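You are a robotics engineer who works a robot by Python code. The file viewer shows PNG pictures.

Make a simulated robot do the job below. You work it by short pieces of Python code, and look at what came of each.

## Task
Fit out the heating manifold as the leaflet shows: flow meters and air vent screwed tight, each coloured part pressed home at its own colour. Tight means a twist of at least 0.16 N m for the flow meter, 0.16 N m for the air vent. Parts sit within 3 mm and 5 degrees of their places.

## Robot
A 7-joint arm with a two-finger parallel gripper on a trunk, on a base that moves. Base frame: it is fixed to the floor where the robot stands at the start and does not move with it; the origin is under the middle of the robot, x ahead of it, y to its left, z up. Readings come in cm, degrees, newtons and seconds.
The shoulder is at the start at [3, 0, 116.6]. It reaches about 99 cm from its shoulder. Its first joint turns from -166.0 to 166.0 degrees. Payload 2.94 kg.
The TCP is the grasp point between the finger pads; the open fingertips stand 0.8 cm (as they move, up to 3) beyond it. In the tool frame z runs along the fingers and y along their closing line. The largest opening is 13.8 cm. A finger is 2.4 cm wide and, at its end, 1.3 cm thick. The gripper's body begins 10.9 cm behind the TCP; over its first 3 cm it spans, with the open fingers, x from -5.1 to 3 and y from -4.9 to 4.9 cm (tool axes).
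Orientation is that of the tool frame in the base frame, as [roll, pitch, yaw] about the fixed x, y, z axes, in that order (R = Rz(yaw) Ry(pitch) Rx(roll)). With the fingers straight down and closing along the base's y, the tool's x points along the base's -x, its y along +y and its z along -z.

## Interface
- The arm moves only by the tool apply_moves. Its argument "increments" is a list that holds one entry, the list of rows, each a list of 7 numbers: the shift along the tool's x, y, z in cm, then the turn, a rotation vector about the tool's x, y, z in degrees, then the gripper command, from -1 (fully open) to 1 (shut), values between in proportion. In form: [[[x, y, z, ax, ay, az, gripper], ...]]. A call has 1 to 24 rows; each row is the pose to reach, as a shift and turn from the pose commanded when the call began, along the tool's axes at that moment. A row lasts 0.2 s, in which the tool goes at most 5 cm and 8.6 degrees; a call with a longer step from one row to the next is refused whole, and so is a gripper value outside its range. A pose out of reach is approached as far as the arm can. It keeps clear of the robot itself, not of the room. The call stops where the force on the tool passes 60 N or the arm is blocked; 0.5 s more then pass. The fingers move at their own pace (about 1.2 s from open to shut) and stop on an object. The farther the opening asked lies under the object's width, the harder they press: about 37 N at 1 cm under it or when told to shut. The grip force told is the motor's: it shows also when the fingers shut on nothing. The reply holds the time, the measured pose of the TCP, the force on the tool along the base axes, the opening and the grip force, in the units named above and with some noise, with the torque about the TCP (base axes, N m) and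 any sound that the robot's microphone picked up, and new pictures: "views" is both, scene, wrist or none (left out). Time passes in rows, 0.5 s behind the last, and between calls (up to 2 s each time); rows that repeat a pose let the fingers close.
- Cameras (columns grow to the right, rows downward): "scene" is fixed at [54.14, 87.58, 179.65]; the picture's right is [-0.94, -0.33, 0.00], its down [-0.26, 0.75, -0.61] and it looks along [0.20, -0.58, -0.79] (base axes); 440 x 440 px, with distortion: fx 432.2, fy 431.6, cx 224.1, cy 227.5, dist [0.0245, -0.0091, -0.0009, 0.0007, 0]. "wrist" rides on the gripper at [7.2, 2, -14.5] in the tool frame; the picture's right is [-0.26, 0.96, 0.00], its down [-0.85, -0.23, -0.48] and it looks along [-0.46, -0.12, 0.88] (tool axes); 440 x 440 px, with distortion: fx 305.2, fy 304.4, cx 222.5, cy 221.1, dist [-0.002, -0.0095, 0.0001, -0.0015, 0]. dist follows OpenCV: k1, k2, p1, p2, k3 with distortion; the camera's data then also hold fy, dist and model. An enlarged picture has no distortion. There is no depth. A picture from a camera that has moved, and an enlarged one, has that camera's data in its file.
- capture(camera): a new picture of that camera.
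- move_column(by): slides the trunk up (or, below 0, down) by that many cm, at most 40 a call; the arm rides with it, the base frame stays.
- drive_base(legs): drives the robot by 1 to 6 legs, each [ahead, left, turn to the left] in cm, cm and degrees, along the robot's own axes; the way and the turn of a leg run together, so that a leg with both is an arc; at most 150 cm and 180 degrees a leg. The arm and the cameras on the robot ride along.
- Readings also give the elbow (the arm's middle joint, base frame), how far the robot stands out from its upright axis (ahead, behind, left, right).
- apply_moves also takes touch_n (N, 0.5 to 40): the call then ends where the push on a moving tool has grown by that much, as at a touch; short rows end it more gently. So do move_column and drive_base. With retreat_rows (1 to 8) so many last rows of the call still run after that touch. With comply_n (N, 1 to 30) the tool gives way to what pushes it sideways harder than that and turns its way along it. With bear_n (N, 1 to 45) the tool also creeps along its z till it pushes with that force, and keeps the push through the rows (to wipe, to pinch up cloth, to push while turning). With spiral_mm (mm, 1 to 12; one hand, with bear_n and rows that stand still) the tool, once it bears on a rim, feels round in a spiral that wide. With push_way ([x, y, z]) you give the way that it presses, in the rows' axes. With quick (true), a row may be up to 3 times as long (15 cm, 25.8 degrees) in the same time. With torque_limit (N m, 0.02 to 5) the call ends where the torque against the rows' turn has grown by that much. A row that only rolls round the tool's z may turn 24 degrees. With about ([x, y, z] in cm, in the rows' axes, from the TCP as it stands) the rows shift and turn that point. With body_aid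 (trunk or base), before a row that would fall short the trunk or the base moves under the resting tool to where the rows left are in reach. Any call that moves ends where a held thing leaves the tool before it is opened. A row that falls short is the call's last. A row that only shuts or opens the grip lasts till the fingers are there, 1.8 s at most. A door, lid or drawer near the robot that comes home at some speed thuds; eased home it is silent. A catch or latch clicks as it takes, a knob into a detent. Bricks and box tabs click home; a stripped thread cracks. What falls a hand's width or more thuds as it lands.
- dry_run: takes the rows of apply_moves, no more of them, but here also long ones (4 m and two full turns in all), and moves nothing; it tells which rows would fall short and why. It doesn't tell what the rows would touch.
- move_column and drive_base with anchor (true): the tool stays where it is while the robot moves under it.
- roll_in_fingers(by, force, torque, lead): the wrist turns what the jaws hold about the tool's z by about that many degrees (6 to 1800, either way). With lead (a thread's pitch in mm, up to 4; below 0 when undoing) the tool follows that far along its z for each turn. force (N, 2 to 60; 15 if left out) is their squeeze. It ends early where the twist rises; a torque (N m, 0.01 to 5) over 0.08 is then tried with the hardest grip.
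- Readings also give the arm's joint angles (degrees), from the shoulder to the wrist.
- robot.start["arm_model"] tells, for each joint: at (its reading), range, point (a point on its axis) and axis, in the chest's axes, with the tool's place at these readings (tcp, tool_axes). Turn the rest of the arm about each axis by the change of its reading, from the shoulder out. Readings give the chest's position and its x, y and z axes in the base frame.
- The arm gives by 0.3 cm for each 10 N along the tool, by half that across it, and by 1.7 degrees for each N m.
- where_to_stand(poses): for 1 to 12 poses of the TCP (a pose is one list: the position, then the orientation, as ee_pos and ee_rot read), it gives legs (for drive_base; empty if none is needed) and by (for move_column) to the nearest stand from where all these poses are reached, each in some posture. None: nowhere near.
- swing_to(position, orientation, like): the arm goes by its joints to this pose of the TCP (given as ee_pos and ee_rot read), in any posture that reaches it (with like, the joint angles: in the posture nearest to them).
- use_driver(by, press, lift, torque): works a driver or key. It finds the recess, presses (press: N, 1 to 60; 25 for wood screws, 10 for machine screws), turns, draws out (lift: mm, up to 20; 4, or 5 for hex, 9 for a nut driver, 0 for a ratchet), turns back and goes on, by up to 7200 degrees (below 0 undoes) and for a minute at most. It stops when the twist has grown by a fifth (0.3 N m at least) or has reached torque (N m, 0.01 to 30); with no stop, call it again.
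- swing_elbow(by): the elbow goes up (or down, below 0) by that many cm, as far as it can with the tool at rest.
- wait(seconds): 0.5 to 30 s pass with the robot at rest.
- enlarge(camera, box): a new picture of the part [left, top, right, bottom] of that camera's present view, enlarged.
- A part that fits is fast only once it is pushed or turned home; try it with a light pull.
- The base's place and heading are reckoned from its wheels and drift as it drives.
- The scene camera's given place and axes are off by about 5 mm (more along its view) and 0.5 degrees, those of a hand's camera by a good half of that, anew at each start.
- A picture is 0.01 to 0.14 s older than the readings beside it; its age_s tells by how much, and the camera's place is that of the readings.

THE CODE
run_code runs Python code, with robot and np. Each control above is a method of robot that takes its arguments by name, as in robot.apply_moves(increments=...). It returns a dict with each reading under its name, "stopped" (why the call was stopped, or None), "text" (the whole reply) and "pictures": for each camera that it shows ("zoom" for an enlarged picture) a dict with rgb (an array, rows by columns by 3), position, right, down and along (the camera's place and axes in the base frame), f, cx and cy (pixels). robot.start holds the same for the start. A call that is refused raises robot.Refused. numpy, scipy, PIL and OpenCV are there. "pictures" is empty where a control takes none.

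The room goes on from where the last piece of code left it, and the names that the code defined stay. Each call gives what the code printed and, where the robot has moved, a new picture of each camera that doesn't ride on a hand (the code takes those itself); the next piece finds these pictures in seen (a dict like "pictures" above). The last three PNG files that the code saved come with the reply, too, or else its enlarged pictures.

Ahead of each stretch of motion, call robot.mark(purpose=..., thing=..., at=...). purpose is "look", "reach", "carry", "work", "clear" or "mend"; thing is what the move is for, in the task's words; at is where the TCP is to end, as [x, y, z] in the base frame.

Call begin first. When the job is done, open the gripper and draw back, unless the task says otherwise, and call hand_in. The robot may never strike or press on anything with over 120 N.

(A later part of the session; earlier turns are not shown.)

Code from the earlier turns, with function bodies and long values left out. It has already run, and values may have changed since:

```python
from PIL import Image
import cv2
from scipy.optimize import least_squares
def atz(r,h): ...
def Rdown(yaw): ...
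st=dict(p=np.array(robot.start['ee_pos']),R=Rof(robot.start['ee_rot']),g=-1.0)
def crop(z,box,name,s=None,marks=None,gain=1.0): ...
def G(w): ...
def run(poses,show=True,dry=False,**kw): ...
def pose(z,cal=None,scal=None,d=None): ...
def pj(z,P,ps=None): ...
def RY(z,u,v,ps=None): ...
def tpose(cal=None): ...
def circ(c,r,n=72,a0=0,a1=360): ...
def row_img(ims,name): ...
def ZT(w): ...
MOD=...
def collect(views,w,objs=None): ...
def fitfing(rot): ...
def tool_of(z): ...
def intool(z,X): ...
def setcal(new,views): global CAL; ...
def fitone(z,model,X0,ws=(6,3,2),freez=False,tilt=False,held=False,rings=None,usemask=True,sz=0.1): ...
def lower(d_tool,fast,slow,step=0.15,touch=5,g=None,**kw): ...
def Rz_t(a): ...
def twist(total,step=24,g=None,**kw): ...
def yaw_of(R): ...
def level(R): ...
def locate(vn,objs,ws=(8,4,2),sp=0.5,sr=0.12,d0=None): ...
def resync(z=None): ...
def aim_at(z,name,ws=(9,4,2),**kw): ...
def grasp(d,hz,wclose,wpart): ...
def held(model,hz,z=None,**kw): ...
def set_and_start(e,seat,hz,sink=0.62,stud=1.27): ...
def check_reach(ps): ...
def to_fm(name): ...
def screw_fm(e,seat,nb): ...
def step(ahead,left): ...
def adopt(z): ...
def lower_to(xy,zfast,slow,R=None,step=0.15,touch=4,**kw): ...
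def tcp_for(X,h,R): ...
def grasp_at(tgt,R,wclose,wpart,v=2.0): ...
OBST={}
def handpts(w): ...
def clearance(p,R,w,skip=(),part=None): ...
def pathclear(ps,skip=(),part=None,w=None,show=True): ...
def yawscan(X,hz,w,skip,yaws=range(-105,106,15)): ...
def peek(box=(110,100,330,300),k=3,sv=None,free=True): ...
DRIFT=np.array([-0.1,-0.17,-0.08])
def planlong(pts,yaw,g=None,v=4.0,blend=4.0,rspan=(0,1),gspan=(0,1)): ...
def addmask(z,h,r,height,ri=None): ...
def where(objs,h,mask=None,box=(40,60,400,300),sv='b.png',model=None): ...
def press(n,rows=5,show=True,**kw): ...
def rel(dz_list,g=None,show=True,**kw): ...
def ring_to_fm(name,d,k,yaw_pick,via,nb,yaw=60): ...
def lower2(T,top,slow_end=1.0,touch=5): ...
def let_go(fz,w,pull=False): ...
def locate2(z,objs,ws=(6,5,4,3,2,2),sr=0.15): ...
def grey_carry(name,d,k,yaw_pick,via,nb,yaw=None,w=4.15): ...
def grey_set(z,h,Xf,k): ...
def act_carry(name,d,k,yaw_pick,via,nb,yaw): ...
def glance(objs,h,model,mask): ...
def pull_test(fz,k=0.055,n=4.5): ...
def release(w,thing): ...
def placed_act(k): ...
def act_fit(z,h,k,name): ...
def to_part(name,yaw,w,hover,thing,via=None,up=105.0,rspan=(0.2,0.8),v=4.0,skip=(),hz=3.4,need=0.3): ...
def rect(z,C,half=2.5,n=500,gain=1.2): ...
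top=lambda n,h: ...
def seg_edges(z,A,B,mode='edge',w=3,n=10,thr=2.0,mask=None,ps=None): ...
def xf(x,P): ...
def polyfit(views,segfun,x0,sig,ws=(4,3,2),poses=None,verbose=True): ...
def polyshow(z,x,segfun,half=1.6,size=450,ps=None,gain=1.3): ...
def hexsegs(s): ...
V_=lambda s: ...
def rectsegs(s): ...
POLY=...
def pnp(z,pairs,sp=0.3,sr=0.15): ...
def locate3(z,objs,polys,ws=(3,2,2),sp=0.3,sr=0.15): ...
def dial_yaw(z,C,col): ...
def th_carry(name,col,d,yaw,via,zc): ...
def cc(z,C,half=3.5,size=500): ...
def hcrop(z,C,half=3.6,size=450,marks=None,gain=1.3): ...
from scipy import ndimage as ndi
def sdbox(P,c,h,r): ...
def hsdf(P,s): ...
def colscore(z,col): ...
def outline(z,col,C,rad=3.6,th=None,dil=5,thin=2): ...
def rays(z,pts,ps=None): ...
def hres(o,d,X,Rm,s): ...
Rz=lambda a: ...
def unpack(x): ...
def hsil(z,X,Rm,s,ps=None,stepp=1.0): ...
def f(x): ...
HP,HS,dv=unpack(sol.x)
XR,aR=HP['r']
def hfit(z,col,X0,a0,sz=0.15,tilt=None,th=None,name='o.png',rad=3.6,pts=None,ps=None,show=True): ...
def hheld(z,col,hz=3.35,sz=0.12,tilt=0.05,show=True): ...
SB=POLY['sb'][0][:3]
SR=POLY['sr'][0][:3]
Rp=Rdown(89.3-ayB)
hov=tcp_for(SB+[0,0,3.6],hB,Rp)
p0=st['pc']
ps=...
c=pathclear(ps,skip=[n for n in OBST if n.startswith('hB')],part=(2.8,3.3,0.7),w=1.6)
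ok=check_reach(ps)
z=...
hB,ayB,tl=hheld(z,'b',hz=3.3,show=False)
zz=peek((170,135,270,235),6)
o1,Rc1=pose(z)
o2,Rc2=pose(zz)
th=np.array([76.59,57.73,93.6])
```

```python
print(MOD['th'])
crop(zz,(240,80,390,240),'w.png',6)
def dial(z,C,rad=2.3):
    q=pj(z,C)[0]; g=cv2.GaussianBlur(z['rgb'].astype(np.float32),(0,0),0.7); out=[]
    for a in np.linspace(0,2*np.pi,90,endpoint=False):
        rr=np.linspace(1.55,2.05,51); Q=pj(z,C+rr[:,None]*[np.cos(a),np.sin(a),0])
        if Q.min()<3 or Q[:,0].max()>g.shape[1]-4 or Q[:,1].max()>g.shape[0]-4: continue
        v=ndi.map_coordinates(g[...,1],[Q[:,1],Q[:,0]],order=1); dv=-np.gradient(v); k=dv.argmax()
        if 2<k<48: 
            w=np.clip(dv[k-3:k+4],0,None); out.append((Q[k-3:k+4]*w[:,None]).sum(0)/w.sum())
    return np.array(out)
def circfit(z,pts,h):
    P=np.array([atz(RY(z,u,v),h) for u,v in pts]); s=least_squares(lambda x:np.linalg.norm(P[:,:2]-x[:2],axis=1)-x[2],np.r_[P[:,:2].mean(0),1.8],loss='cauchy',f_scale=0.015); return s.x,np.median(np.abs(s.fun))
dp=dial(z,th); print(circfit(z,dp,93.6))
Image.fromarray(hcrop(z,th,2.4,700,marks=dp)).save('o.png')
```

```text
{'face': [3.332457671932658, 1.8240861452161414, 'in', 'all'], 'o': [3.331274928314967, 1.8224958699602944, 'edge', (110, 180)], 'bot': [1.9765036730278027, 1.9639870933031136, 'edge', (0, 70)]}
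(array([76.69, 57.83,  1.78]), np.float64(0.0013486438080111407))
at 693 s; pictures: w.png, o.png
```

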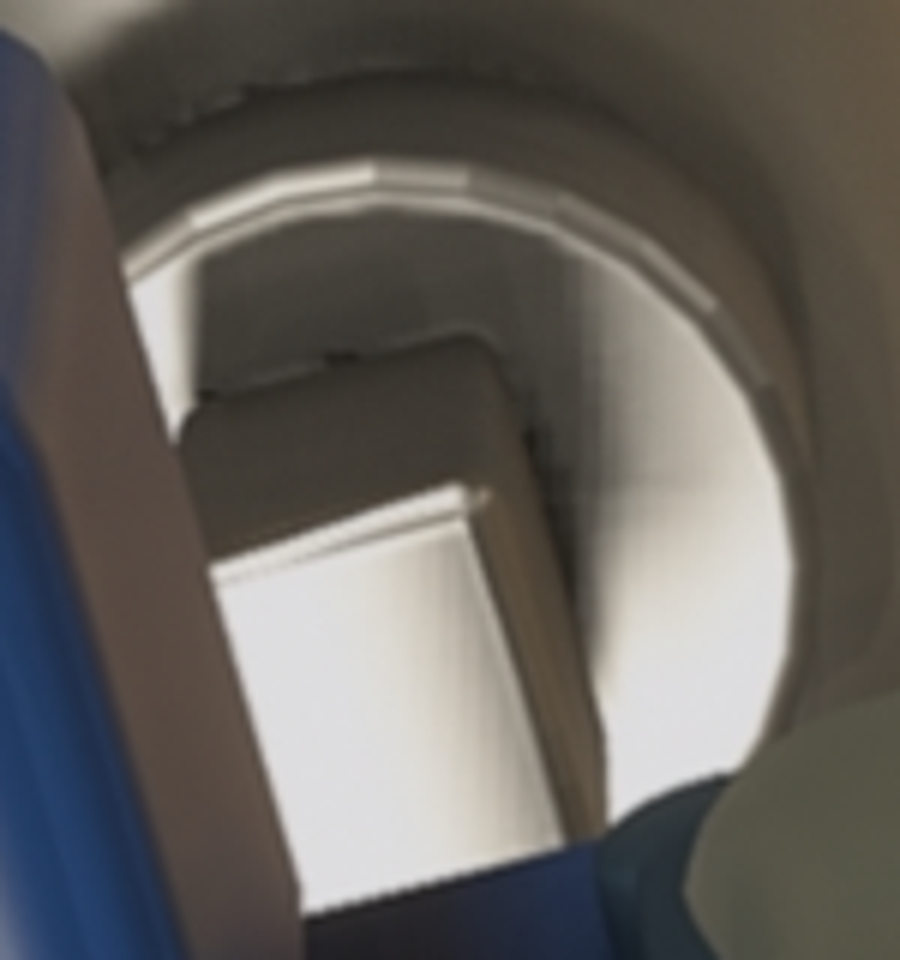

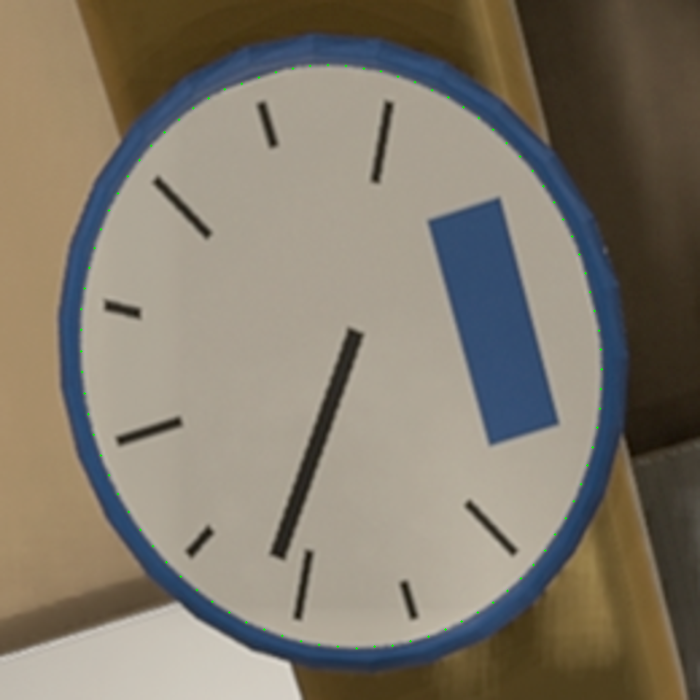

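```python
cv=lambda X,Y:(240+(X+.5)/6-.5,80+(Y+.5)/6-.5)
near=[cv(462,520),cv(340,553),cv(225,587)]; rightE=[cv(462,520),cv(511,680),cv(560,845)]
col=[cv(*q) for q in[(140,292),(200,250),(290,216),(385,205),(470,213),(555,238),(630,280),(695,335),(742,405),(778,485),(793,570),(785,660),(765,725)]]
xr,sf=POLY['sr']; E=[]
for A,B,mode in sf(xr[4:]):
    A,B=xf(xr,A),xf(xr,B); t,nn,e=seg_edges(z,A,B,mode,2); E.append((A+(B-A)*t[:,None],nn,e))
def solve(use_sr=1.0,verbose=True):
    def f(v):
        d=v[:6]; ps=pose(z,d=d); out=[]
        P=np.array([atz(RY(z,u,w,ps),93.53+v[6]) for u,w in dp[::6]]); out.append((np.linalg.norm(P[:,:2]-[76.59+v[11],57.73+v[12]],axis=1)-v[7])/0.02)
        Rm=Rz(-0.7)
        P=np.array([(atz(RY(zz,u,w,ps),SB[2])-SB)@Rm for u,w in near]); out.append((P[:,1]+0.465-v[10])/0.02)
        P=np.array([(atz(RY(zz,u,w,ps),SB[2])-SB)@Rm for u,w in rightE]); out.append((P[:,0]+0.30-v[10])/0.02)
        P=np.array([atz(RY(zz,u,w,ps),v[8])-SB for u,w in col]); out.append((np.linalg.norm(P[:,:2],axis=1)-v[9])/0.025)
        for X,nn,e in E: out.append(((pj(z,X,ps)-e)@nn)/2.5*use_sr)
        out+=[(d[:3]-DRIFT)/[0.4,0.4,0.15],d[3:]/0.15,[v[6]/0.05,(v[7]-1.8)/0.02,(v[8]-90.1)/0.3,(v[9]-0.85)/0.2,(v[10]-0.05)/0.02,v[11]/0.03,v[12]/0.03]]
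        return np.concatenate(out)
    s=least_squares(f,np.r_[z['d'],0,1.8,90.1,0.85,0.05,0,0]); 
    if verbose: print(np.round(s.x,3),'cost %.1f'%s.cost)
    return s.x
for u in(0,1):
    v=solve(u); z['d']=v[:6].copy(); zz['d']=v[:6].copy(); p,R=tool_of(z); print('tool',np.round(p,3),'yaw %.2f'%yaw_of(R),'stem in tool',np.round(intool(z,SB),3))
row_img([polyshow(zz,*POLY['sb'],size=450),polyshow(z,*POLY['sr'],size=450),rect(zz,[SB[0],SB[1],v[8]],1.3,450)],'o.png')
```

```text
[ 0.04 -0.08 -0.03  0.02 -0.   -0.03  0.    1.8  90.19  0.83  0.04  0.01  0.01] cost 0.9
tool [76.79 64.69 98.16] yaw 89.12 stem in tool [0.05 0.12 6.92]
[ 0.04 -0.08  0.04 -0.   -0.04  0.01  0.01  1.81 90.22  0.83  0.04  0.02  0.  ] cost 3.2
tool [76.78 64.68 98.22] yaw 89.16 stem in tool [0.04 0.12 6.99]
at 693 s; pictures: o.png
```

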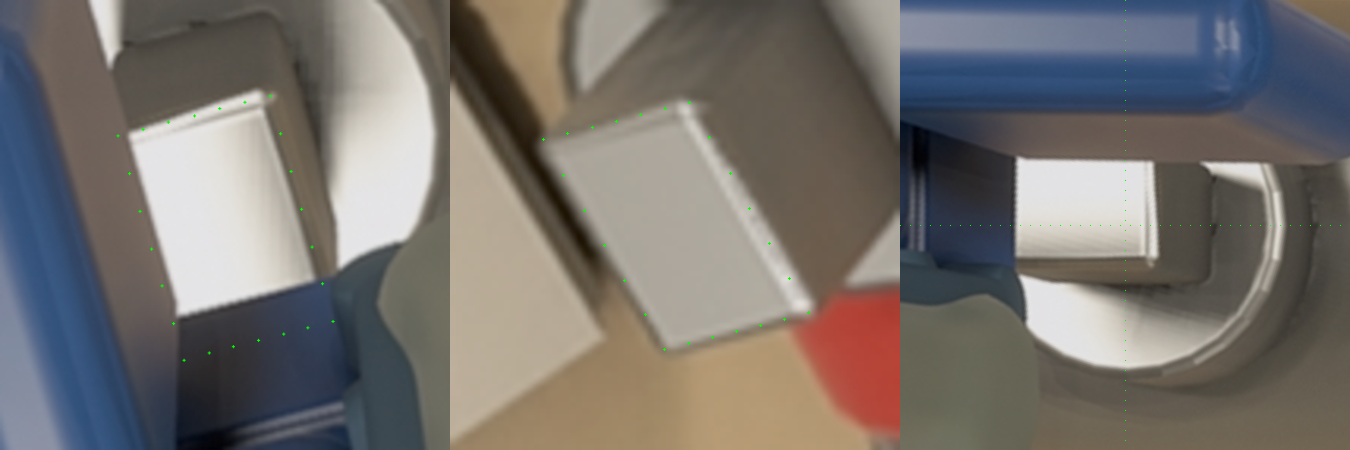

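```python
z['d'][2]=0.01; adopt(z); Rp=Rdown(89.35); T=tcp_for(SB,hB,Rp); print(T,st['pc'])
r=lower_to(T,T[2]+0.35,1.6,Rp,step=0.12,touch=4); st['pc'][2]+=DRIFT[2]
print('handle bottom z',st['pc'][2]-hB[2],'vs stem top',SB[2]); print(r['text'][:400])
zz=peek((170,135,270,235),6,'w.png',free=False)
```

```text
[76.69 64.68 94.5 ] [76.78 64.68 98.19]
t 698.3 pos [76.62, 64.76, 93.79] rot [179.8, -0.1, -90.9] F [-0.1, -0.3, -0.2] T [-0.01, 0.0, 0.02] w 1.6 gf 36.6 | stop: stopped in row 21: the force on the tool changed by as much as was asked; the commanded pose now lies on the row's line, as far along as the tool got {"joints allow a turn about the tool's z of": [220.0, -140.0], 'heard': 'snap', 'stopped in row 21': "the force on the tool changed by as much as was asked; the commanded pose now lies on the row's line, as far along as the tool got"}
   cam-based pose [76.65 64.86 93.69] tilt/yaw [ 0.21  0.06 89.11] ('meas-cmd', array([-0.04,  0.18,  0.43]), array([-0.06,  0.21, -0.24]))
handle bottom z 90.38635617498463 vs stem top 91.23
t: 698.3
ee_pos: [76.62, 64.76, 93.79]
ee_rot: [179.8, -0.1, -90.9]
ft_force: [-0.1, -0.3, -0.2]
ft_torque: [-0.01, 0.0, 0.02]
width: 1.6
gripper_force: 36.6
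joint angles: [-38.8, 72.5, 17.4, 38.5, -17.5, 70.9, -38.6]
elbow: [53.99, 39.01, 129.25]
joints allow a turn about the tool's z of: [220.0, -140.0]
trunk travel left (down, up): [-43.7, 1.7]
robot x, y, heading: [24.86, 15.79, 0.4]
stands ou
W73 (602, 602, 3) cam in tool [  7.11   1.93 -14.39] rot [-28.42   0.02 105.24] spread [0. 0. 0.]
at 698 s; pictures: scene, w.png
```

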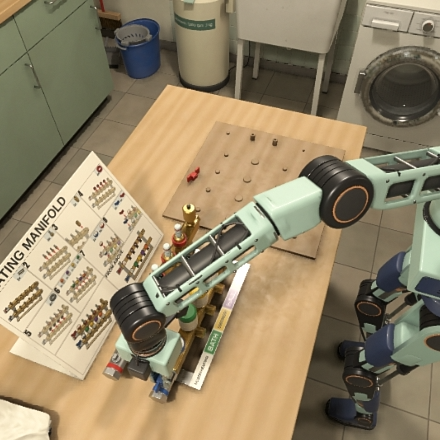

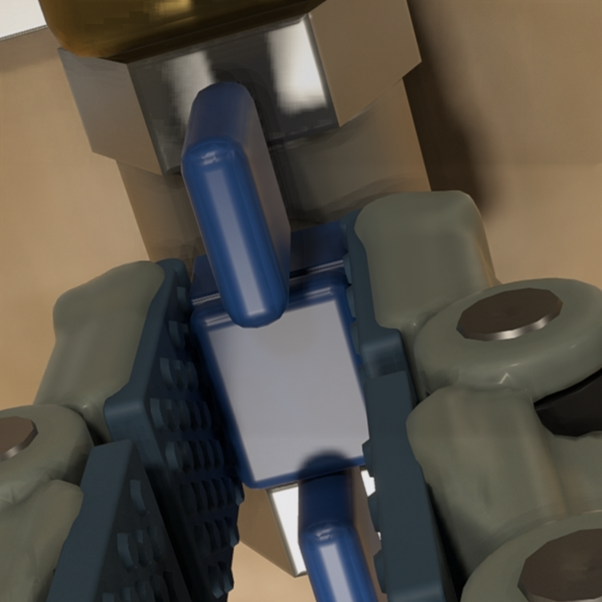

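```python
robot.mark(purpose='work',thing='blue handle',at=[T[0],T[1],93.5])
r=press(16,rows=6); fz=r.get('mean force',r['ft_force'])[2]; print('fz',fz,r['ft_force'],'z',st['pc'][2])
```

```text
t 699.6 pos [76.61, 64.75, 93.79] rot [180.0, 0.0, -90.9] F [-2.6, -4.3, 15.8] T [-0.14, 0.1, 0.04] w 1.6 gf 36.9 | stop: None {'mean force': [-2.09, -2.69, 12.56], "joints allow a turn about the tool's z of": [220.0, -140.0]}
   cam-based pose [76.66 64.74 93.62] tilt/yaw [-0.02 -0.05 89.25] ('meas-cmd', array([-0.03,  0.06, -0.04]), array([ 0.05, -0.02, -0.1 ]))
fz 12.56 [-2.6, -4.3, 15.8] z 93.62362386569929
at 700 s; pictures: scene
```

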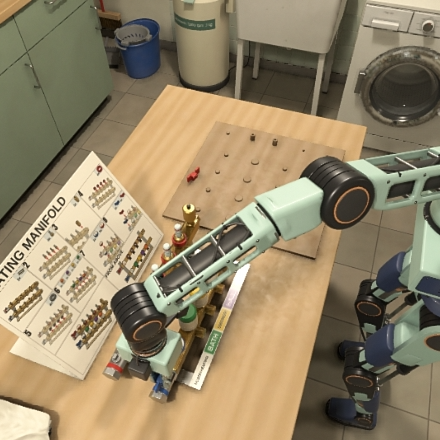

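```python
r,rise=pull_test(15.8,k=0.056,n=4.5)
```

```text
t 700.7 pos [76.62, 64.75, 93.79] rot [180.0, 0.0, -90.8] F [-0.8, -0.3, -3.1] T [0.04, -0.05, -0.04] w 1.6 gf 36.7 | stop: None {'mean force': [-0.53, -0.56, -1.94], "joints allow a turn about the tool's z of": [220.0, -140.0]}
   cam-based pose [76.67 64.74 93.62] tilt/yaw [ 0.06  0.   89.27] ('meas-cmd', array([-0.02,  0.06, -0.01]), array([-0.  ,  0.06, -0.08]))
pull [-0.53, -0.56, -1.94] rise 0.0
at 701 s; pictures: scene
```

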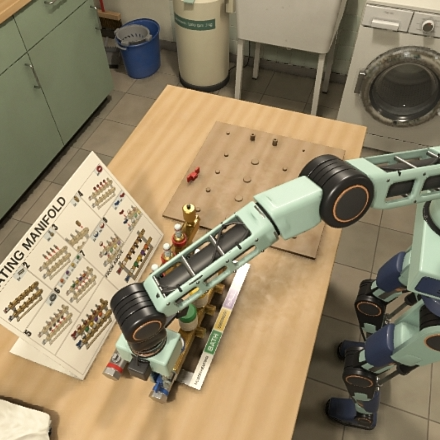

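```python
r=release(4.0,'blue handle')
z=peek((20,20,440,320),3,'w.png',free=False)
dp=dial(z,th); print('dial',circfit(z,dp,93.53))
x,_=hfit(z,'b',np.array([SB[0],SB[1],90.25]),89.3,sz=0.3,th=-0.02)
for n in [n for n in OBST if n.startswith('hB')]: OBST.pop(n)
OBST['hB']=(SB[0],SB[1],1.0,90,92.0)
for k,dd in enumerate((-2.45,-1.9,-1.3,1.3,1.9,2.45)): OBST['hBw%d'%k]=(SB[0],SB[1]+dd,0.33,90,92.9)
```

```text
t 701.5 pos [76.57, 64.85, 93.75] rot [180.0, 0.0, -90.8] F [-0.4, 0.6, 0.2] T [-0.02, 0.03, 0.0] w 3.94 gf 0.0 | stop: None {'mean force': [-0.19, 0.02, -0.85], "joints allow a turn about the tool's z of": [220.0, -140.0]}
   cam-based pose [76.59 64.84 93.8 ] tilt/yaw [-0.05  0.07 89.3 ] ('meas-cmd', array([-0.09,  0.16,  0.18]), array([-0.07, -0.05, -0.05]))
W74 (902, 1259, 3) cam in tool [  7.2    1.94 -14.56] rot [-28.33  -0.07 105.15] spread [0. 0. 0.]
dial (array([76.43, 57.79,  1.81]), np.float64(0.0011250501218850184))
hfit [76.47 64.63 90.27 89.3   0.   -0.  ] 950 med 0.100
at 702 s; pictures: scene, w.png, o.png
```

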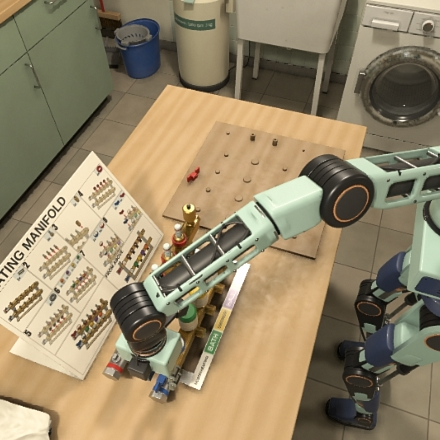

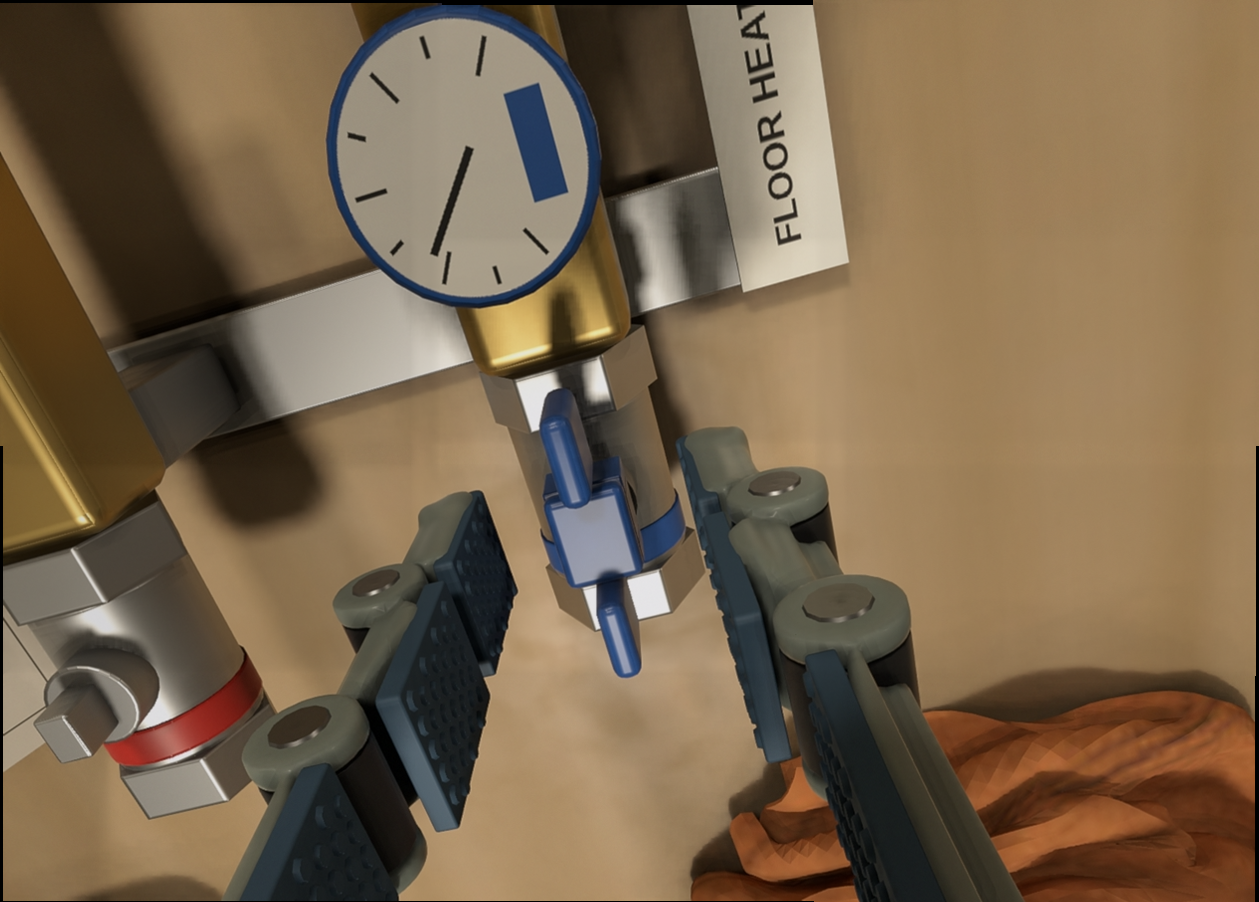

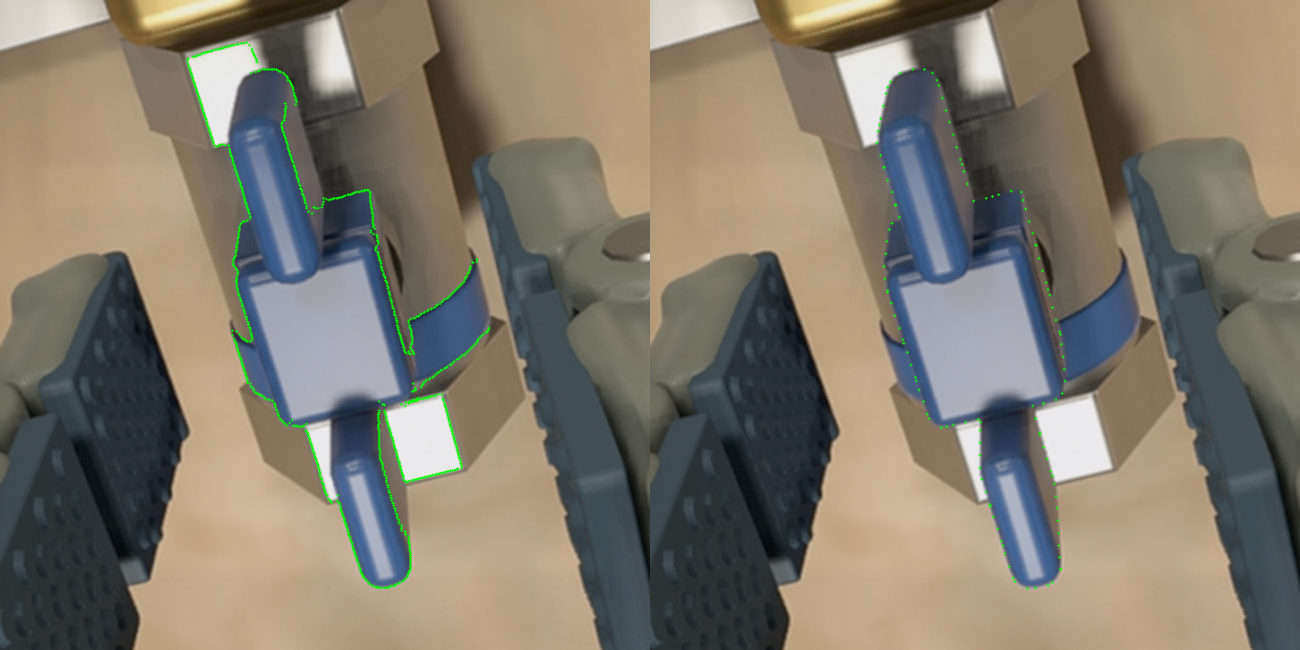

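```python
p0=st['pc']; hov=np.array([XR[0]-0.1,XR[1]-0.2,94.2])
ps=planlong([[p0[0],p0[1],99.0],[76.9,57.5,102.3],[79.5,22,102.3],hov+[0,0,2.5],hov],aR,g=G(4.0),v=4.5,blend=3.5,rspan=(0.3,0.9))
for p,R,g in ps: print(np.round(p,1),round(yaw_of(R)),end=' | ')
c=pathclear(ps); c2=pathclear(ps,skip=['hB']+[n for n in OBST if n.startswith('barb')]); ok=check_reach(ps); print(ok)
if ok and c2>0.8:
    robot.mark(purpose='reach',thing='red handle',at=[XR[0],XR[1],88.45])
    r=run(ps); z=peek((20,20,440,320),3,'w.png'); print(z['name'])
    x,Rh=hfit(z,'r',XR,aR); p,R=tool_of(z); print('tool',p,yaw_of(R),'handle in tool',intool(z,x[:3]))
    x2,_=hfit(z,'r',XR,aR,sz=3,show=False); print(intool(z,x2[:3]))
```

```text
[76.7 64.7 94.1] 89 | [76.7 64.7 95.4] 89 | [76.7 64.4 97.5] 89 | [76.7 62.6 99.9] 89 | [ 76.9  59.1 101.5] 89 | [ 77.1  54.8 102.3] 89 | [ 77.4  50.5 102.3] 89 | [ 77.7  46.2 102.3] 89 | [ 78.   41.9 102.3] 88 | [ 78.4  37.5 102.3] 86 | [ 78.7  33.2 102.3] 85 | [ 79.   28.9 102.3] 83 | [ 79.3  24.6 102.3] 82 | [ 80.9  20.6 101.8] 80 | [ 83.6  17.3 100.8] 79 | [86.4 14.2 99.8] 77 | [89.1 11.  98.8] 76 | [91.6  8.2 97.9] 74 | [93.5  6.  97.1] 74 | [94.6  4.7 95.9] 74 | [94.8  4.5 94.6] 74 | [94.8  4.5 94.2] 74 | rows 22 least clearance 0.98 to hB at row 0
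rows 22 least clearance 1.26 to sb at row 0
True
t 706.4 pos [94.75, 4.69, 94.21] rot [179.8, -0.1, -106.2] F [0.2, 0.2, 0.3] T [0.02, 0.02, 0.02] w 3.94 gf 0.0 | stop: None {"joints allow a turn about the tool's z of": [270.0, -100.0]}
   cam-based pose [94.84  4.75 94.22] tilt/yaw [ 0.16  0.1  73.82] ('meas-cmd', array([0.02, 0.23, 0.02]), array([-0.06,  0.18,  0.3 ]))
W75 (902, 1259, 3) cam in tool [  7.11   1.9  -14.51] rot [-28.39  -0.04 105.23] spread [0. 0. 0.]
W75
hfit [95.05  4.67 85.04 73.59 -0.01 -0.01] 583 med 0.014
tool [94.82  4.52 94.2 ] 73.82130422196701 handle in tool [-0.22 -0.2   9.16]
hfit [95.06  4.67 85.01 73.59 -0.01 -0.01] 583 med 0.015
[-0.23 -0.21  9.19]
at 706 s; pictures: scene, w.png, o.png
```

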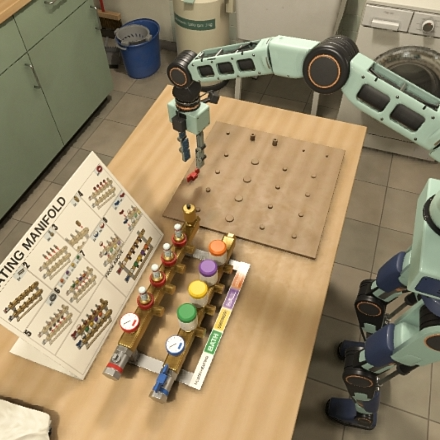

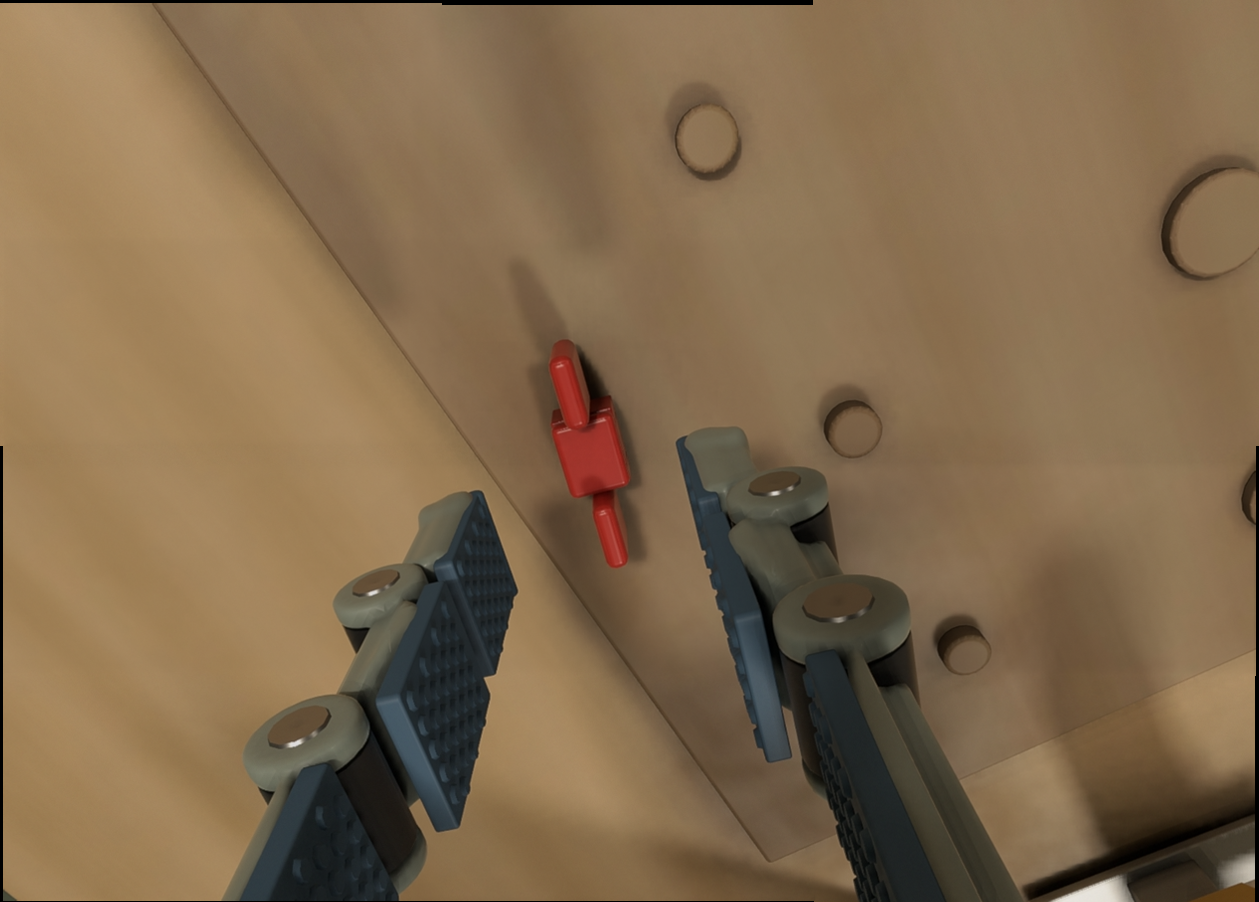

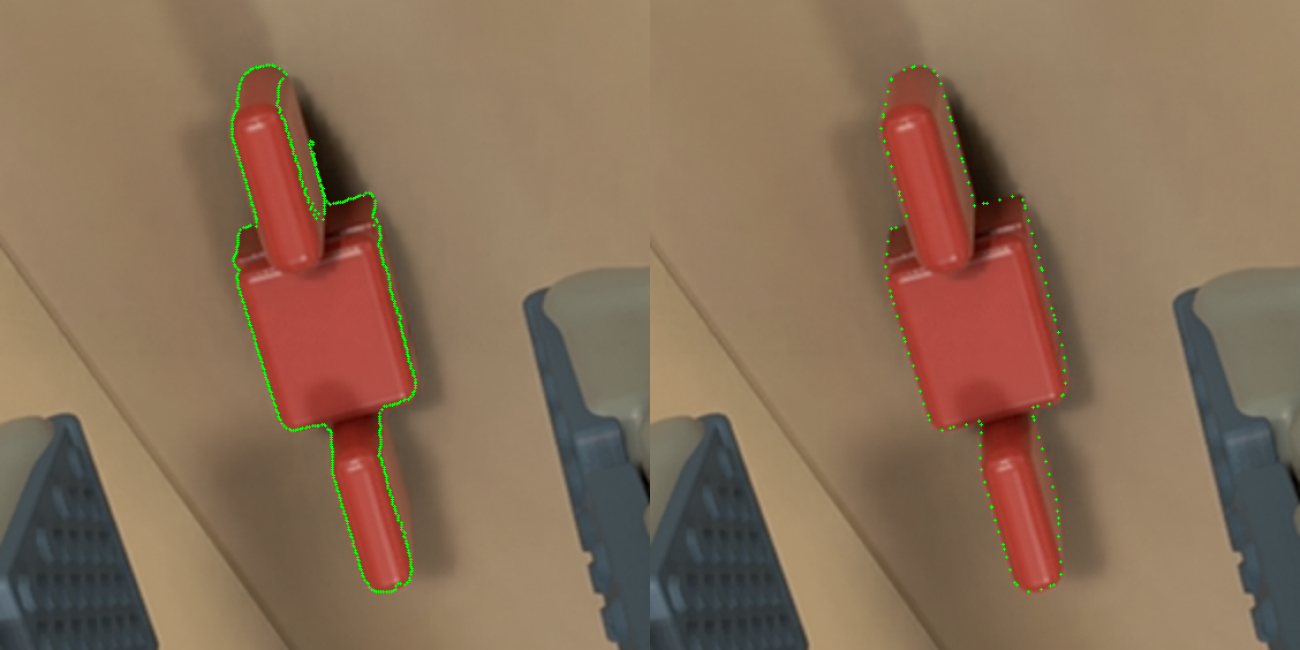

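```python
adopt(z); st['g']=G(4.0)
tg=np.array([x[0],x[1],85.08+3.35]); Rg=Rdown(x[3])
r=grasp_at(tg,Rg,0.3,1.6)
z=peek((110,100,330,300),4,'w.png'); print(z['name'])
hR,ayR,tl=hheld(z,'r'); hheld(z,'r',sz=1,tilt=3,show=False)
```

```text
t 708.4 pos [95.02, 4.85, 88.32] rot [-179.8, 0.1, -106.7] F [0.2, -0.4, 0.0] T [-0.03, 0.01, 0.0] w 1.6 gf 37.4 | stop: None {'mean force': [0.27, -0.11, -0.03], "joints allow a turn about the tool's z of": [270.0, -100.0]}
   cam-based pose [95.12  4.86 88.41] tilt/yaw [-0.18 -0.17 73.39] ('meas-cmd', array([ 0.07,  0.19, -0.02]), array([ 0.11, -0.22, -0.2 ]))
W76 (800, 879, 3) cam in tool [  7.18   1.85 -14.58] rot [-28.44   0.04 105.16] spread [0. 0. 0.]
W76
hfit [ 0.01  0.01 -3.31  0.44 -0.    0.  ] 460 med 0.007
in tool [-0.01  0.01  3.31] yaw rel 0.44 tilt [-0.  0.]
hfit [ 0.12 -0.28 -3.56  0.44 -5.92  0.45] 460 med 0.012
in tool [-0.12 -0.28  3.56] yaw rel 0.44 tilt [-5.92  0.45]
at 708 s; pictures: scene, w.png, o.png
```

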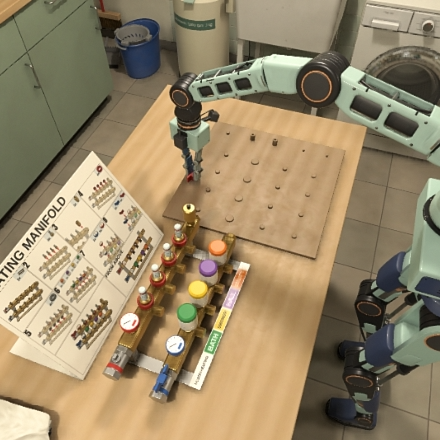

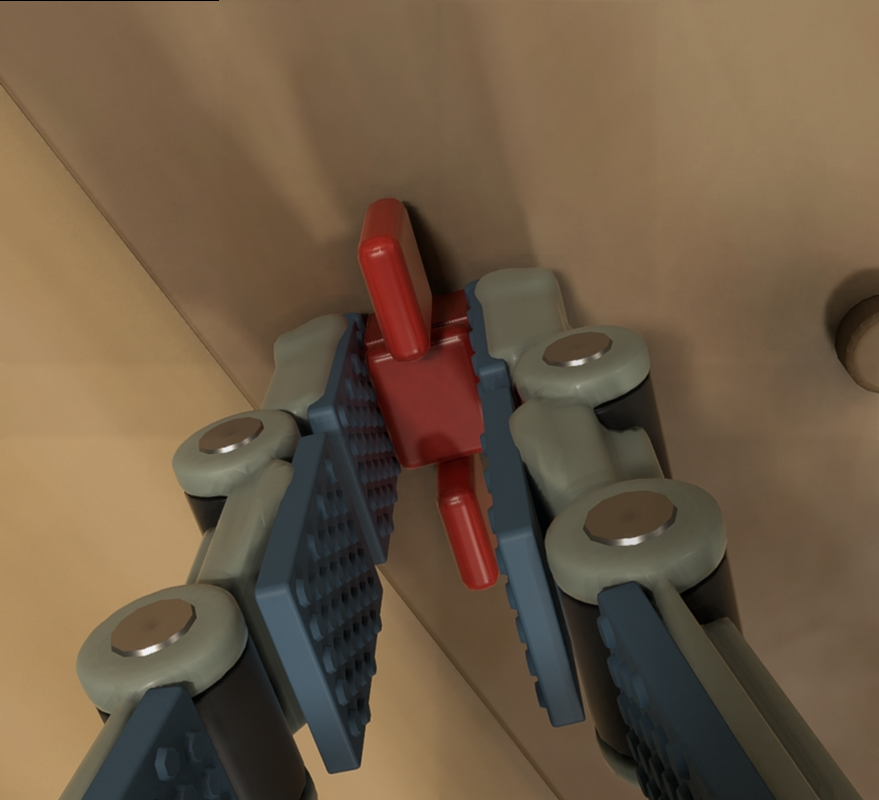

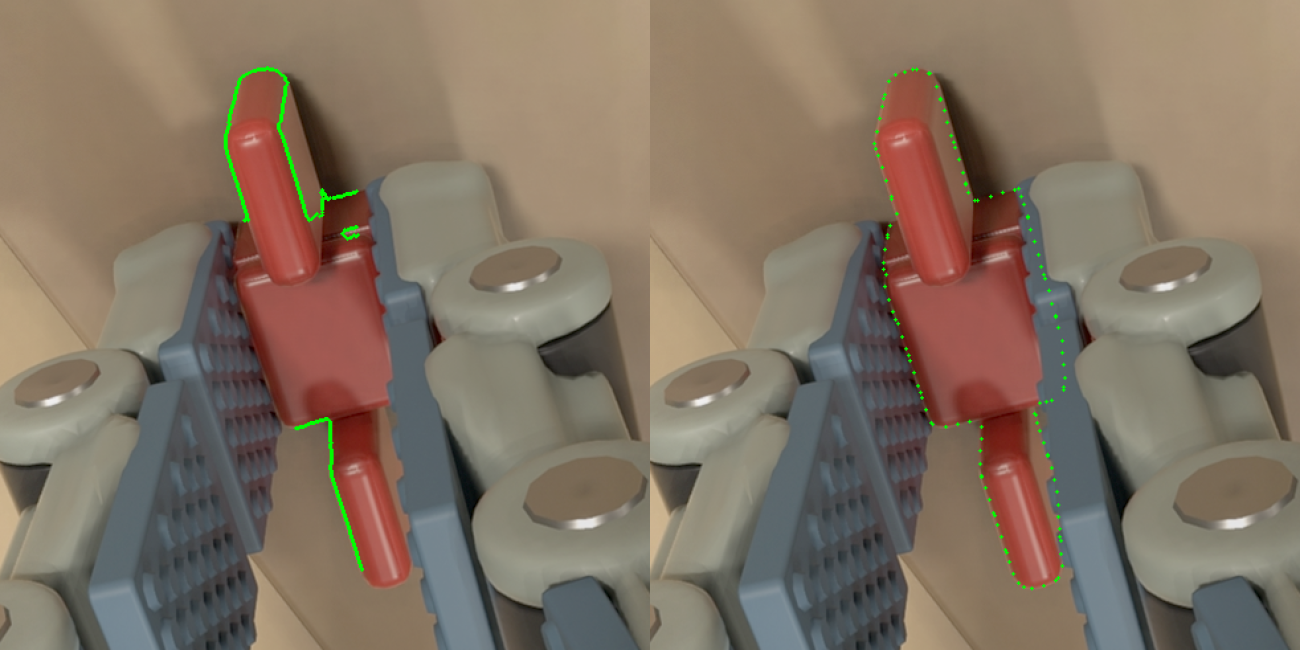

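```python
Rp=Rdown(89.3-0.2); p0=st['pc']; hov=np.array([SR[0]+0.05,SR[1]-15,104.6])
ps=planlong([[p0[0],p0[1],96.0],[84.5,20,105.0],hov],89.1,v=4.2,blend=4.0,rspan=(0.15,0.8))
for p,R,g in ps: print(np.round(p,1),round(yaw_of(R)),end=' | ')
for n in [n for n in OBST if n.startswith('hR')]: OBST.pop(n)
c=pathclear(ps,part=(2.8,3.3,0.7),w=1.6); ok=check_reach(ps); print(ok)
print('during step',min(clearance(hov+[0,d,0],Rp,1.6,(),(2.8,3.3,0.7)) for d in np.linspace(0,15,16)))
if ok and c>1:
    robot.mark(purpose='carry',thing='red handle',at=list(tcp_for(SR-[0,0,1.0],hR,Rp)))
    r=run(ps)
    if not r['stopped']:
        r=step(0,15); z=peek((20,20,440,320),3,'w.png'); print(z['name'])
```

```text
[95.1  4.7 88.9] 74 | [95.1  4.7 90.4] 74 | [95.   4.7 92.9] 74 | [94.3  5.8 96. ] 74 | [92.4  8.5 98.3] 75 | [ 90.3  11.6 100. ] 77 | [ 88.2  14.6 101.8] 79 | [ 86.2  17.6 103.6] 80 | [ 84.9  21.3 104.8] 82 | [ 84.9  25.4 104.9] 84 | [ 85.2  29.4 104.9] 86 | [ 85.5  33.5 104.8] 87 | [ 85.8  37.6 104.8] 88 | [ 86.1  41.7 104.7] 89 | [ 86.4  45.1 104.7] 89 | [ 86.6  47.6 104.6] 89 | [ 86.7  49.  104.6] 89 | [ 86.7  49.5 104.6] 89 | rows 18 least clearance 1.63 to Vc at row 9
True
during step (1.774443570946957, 'Ft1')
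t 712.4 pos [86.97, 49.63, 104.57] rot [-179.8, 0.3, -91.4] F [-0.5, 1.0, -0.6] T [0.03, -0.02, -0.02] w 1.6 gf 36.7 | stop: None {"joints allow a turn about the tool's z of": [240.0, -120.0]}
   cam-based pose [ 86.9   49.67 104.52] tilt/yaw [-0.05 -0.33 88.68] ('meas-cmd', array([ 0.19,  0.14, -0.08]), array([ 0.33, -0.06, -0.42]))
t 714.6 pos [86.7, 64.52, 104.74] rot [-179.7, 0.0, -91.4] F [0.2, -0.5, -0.7] T [-0.02, -0.01, -0.02] w 1.6 gf 36.7 | stop: None {}
base [24.38, 30.56, 0.5] [24.49, 30.78, 121.61]
   cam-based pose [ 86.71  64.48 104.48] tilt/yaw [-0.34 -0.03 88.73] ('meas-cmd', array([-0.  , 14.95, -0.12]), array([ 0.03, -0.34, -0.37]))
W77 (902, 1259, 3) cam in tool [  7.25   1.95 -14.23] rot [-28.42  -0.03 105.12] spread [0. 0. 0.]
W77
at 715 s; pictures: scene, w.png
```

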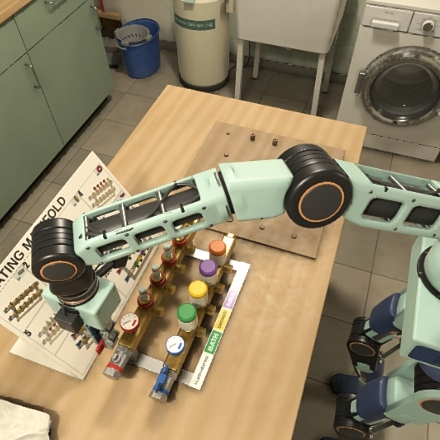

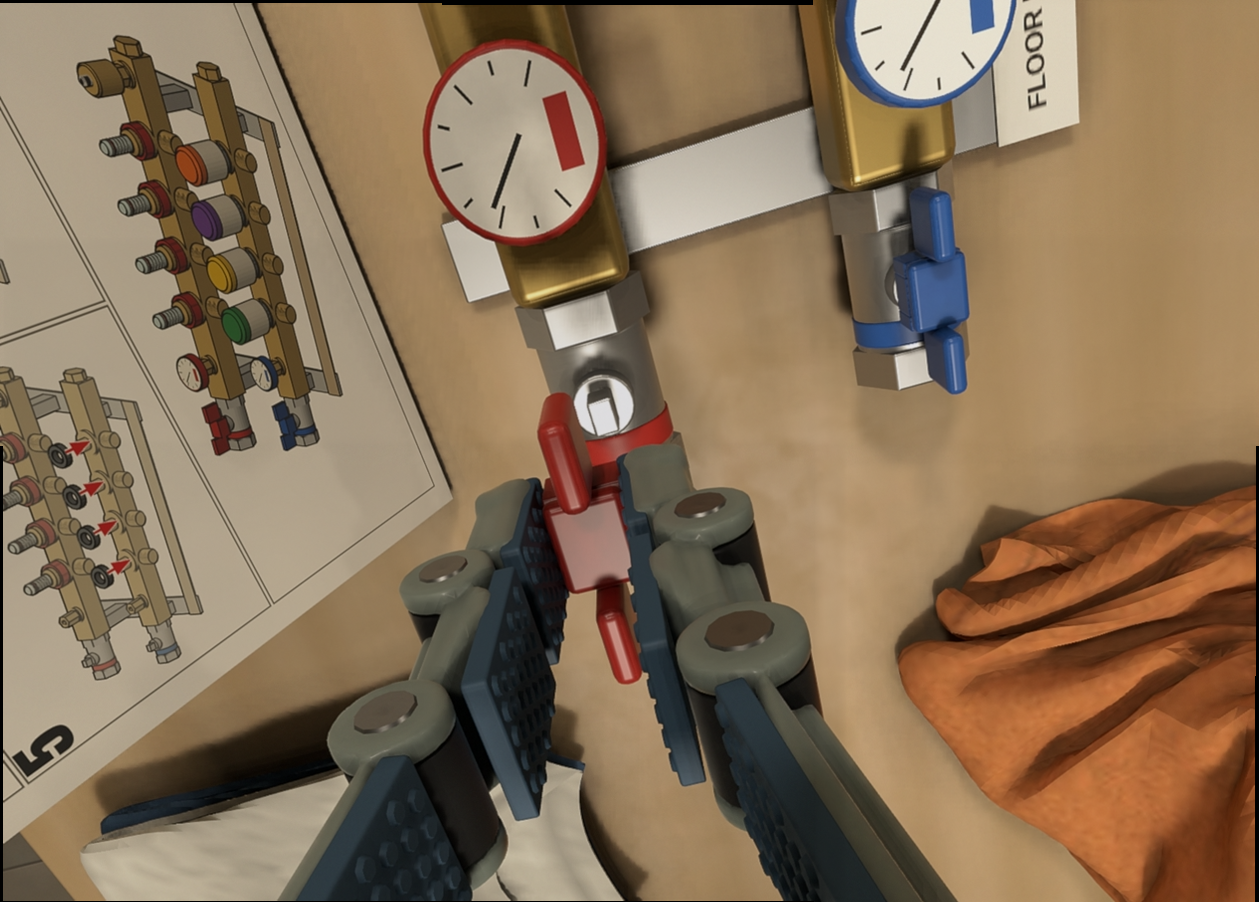

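```python
thR=np.array([86.59,57.61,97.05]); thB=np.array([76.59,57.73,93.53])
pnp(z,[(SR,(603,417)),(thR,(517,137)),(SB+[0,0,0.75],(939,291))])
zz=peek((190,125,255,190),6); zz['d']=z['d'].copy(); print(zz['rgb'].shape, pj(zz,SR))
dR=dial(z,thR); dB=dial(z,thB); print(circfit(z,dR,97.05),circfit(z,dB,93.53),len(dR),len(dB))
q=pj(zz,SR-[0,0,0.5])[0]; L0=(int(q[0])-75,int(q[1])-75); print(L0); crop(zz,(L0[0],L0[1],L0[0]+150,L0[1]+150),'w.png',6)
hR,ayR,tl=hheld(z,'r',hz=3.3,show=False)
```

```text
pnp [ 0.16  0.17  0.12 -0.03  0.22  0.11] [ 0.01 -3.92 -1.93  2.51  2.47  0.98]
W78 (440, 440, 3) cam in tool [  7.25   1.95 -14.23] rot [-28.42  -0.03 105.12] spread [0. 0. 0.]
(440, 440, 3) [[216.05 212.04]]
(array([86.66, 57.74,  1.81]), np.float64(0.001811824283003638)) (array([76.63, 57.78,  1.82]), np.float64(0.001916821641597788)) 90 46
(141, 126)
hfit [-0.01  0.01 -3.24  0.15  0.   -0.  ] 584 med 0.130
in tool [0.01 0.01 3.24] yaw rel 0.15 tilt [ 0. -0.]
at 715 s; pictures: w.png
```

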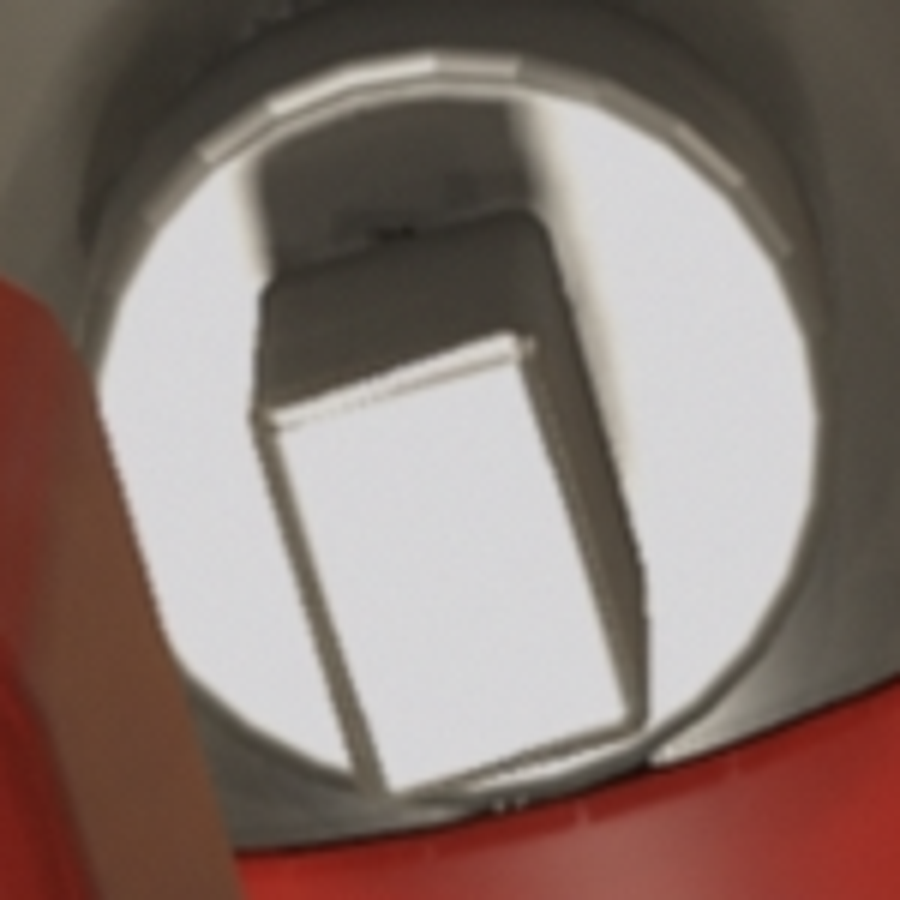

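```python
cv=lambda X,Y:(L0[0]+(X+.5)/6-.5,L0[1]+(Y+.5)/6-.5)
cor=[cv(278,435),cv(520,365),cv(630,712),cv(388,793)]; sg=np.array([[1,-1],[-1,-1],[-1,1],[1,1]])
col=[cv(*q) for q in[(103,385),(125,300),(160,235),(215,175),(280,133),(360,103),(440,93),(520,97),(600,115),(665,150),(725,205),(770,270),(805,345),(817,430),(808,520),(782,590),(735,660),(680,712),(190,672),(250,725),(320,765)]]
def f(v):
    d=v[:6]; ps=pose(z,d=d); out=[]
    for pts,C,dz,dxy in((dR[::6],thR,v[6],v[12:14]),(dB[::6],thB,v[14],v[15:17])):
        P=np.array([atz(RY(z,u,w,ps),C[2]+dz) for u,w in pts]); out.append((np.linalg.norm(P[:,:2]-C[:2]-dxy,axis=1)-v[7])/0.015)
    P=np.array([(atz(RY(zz,u,w,ps),SR[2])-SR)@Rz(-0.7) for u,w in cor]); out.append((P[:,:2]-sg*v[10:12]).ravel()/0.015)
    P=np.array([atz(RY(zz,u,w,ps),v[8])-SR for u,w in col]); out.append((np.linalg.norm(P[:,:2],axis=1)-v[9])/0.025)
    out+=[(d[:3]-DRIFT)/[0.6,0.6,0.2],d[3:]/0.15,[v[6]/0.05,v[14]/0.05,(v[7]-1.805)/0.012,(v[8]-93.75)/0.1,(v[9]-0.83)/0.1],v[12:14]/0.03,v[15:17]/0.03]
    return np.concatenate(out)
s=least_squares(f,np.r_[z['d'],0,1.8,93.75,0.83,0.25,0.42,0,0,0,0,0]); v=s.x; print(np.round(v,3),'cost %.1f'%s.cost)
z['d']=v[:6].copy(); zz['d']=v[:6].copy(); p,R=tool_of(z); print('tool',np.round(p,3),'yaw %.2f'%yaw_of(R),'stem in tool',np.round(intool(z,SR),3),'z axis',np.round(R[:,2],4))
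row_img([polyshow(zz,*POLY['sr'],size=450),rect(zz,[SR[0],SR[1],v[8]],1.3,450),hcrop(z,SB+[0,0,0.3],3.6,450,marks=hsil(z,np.array([SB[0],SB[1],90.22]),Rz(89.3),HS))],'o.png')
zh=peek((170,135,270,235),6,'w.png')
```

```text
[ 0.1   0.04  0.06  0.03  0.03 -0.13  0.01  1.81 93.73  0.83  0.28  0.42 -0.    0.02 -0.01  0.01 -0.01] cost 3.9
tool [ 86.8   64.53 104.54] yaw 88.60 stem in tool [0.01 0.2  9.77] z axis [ 0.01  0.   -1.  ]
W79 (602, 602, 3) cam in tool [  7.25   1.95 -14.23] rot [-28.42  -0.03 105.12] spread [0. 0. 0.]
at 715 s; pictures: o.png, w.png
```

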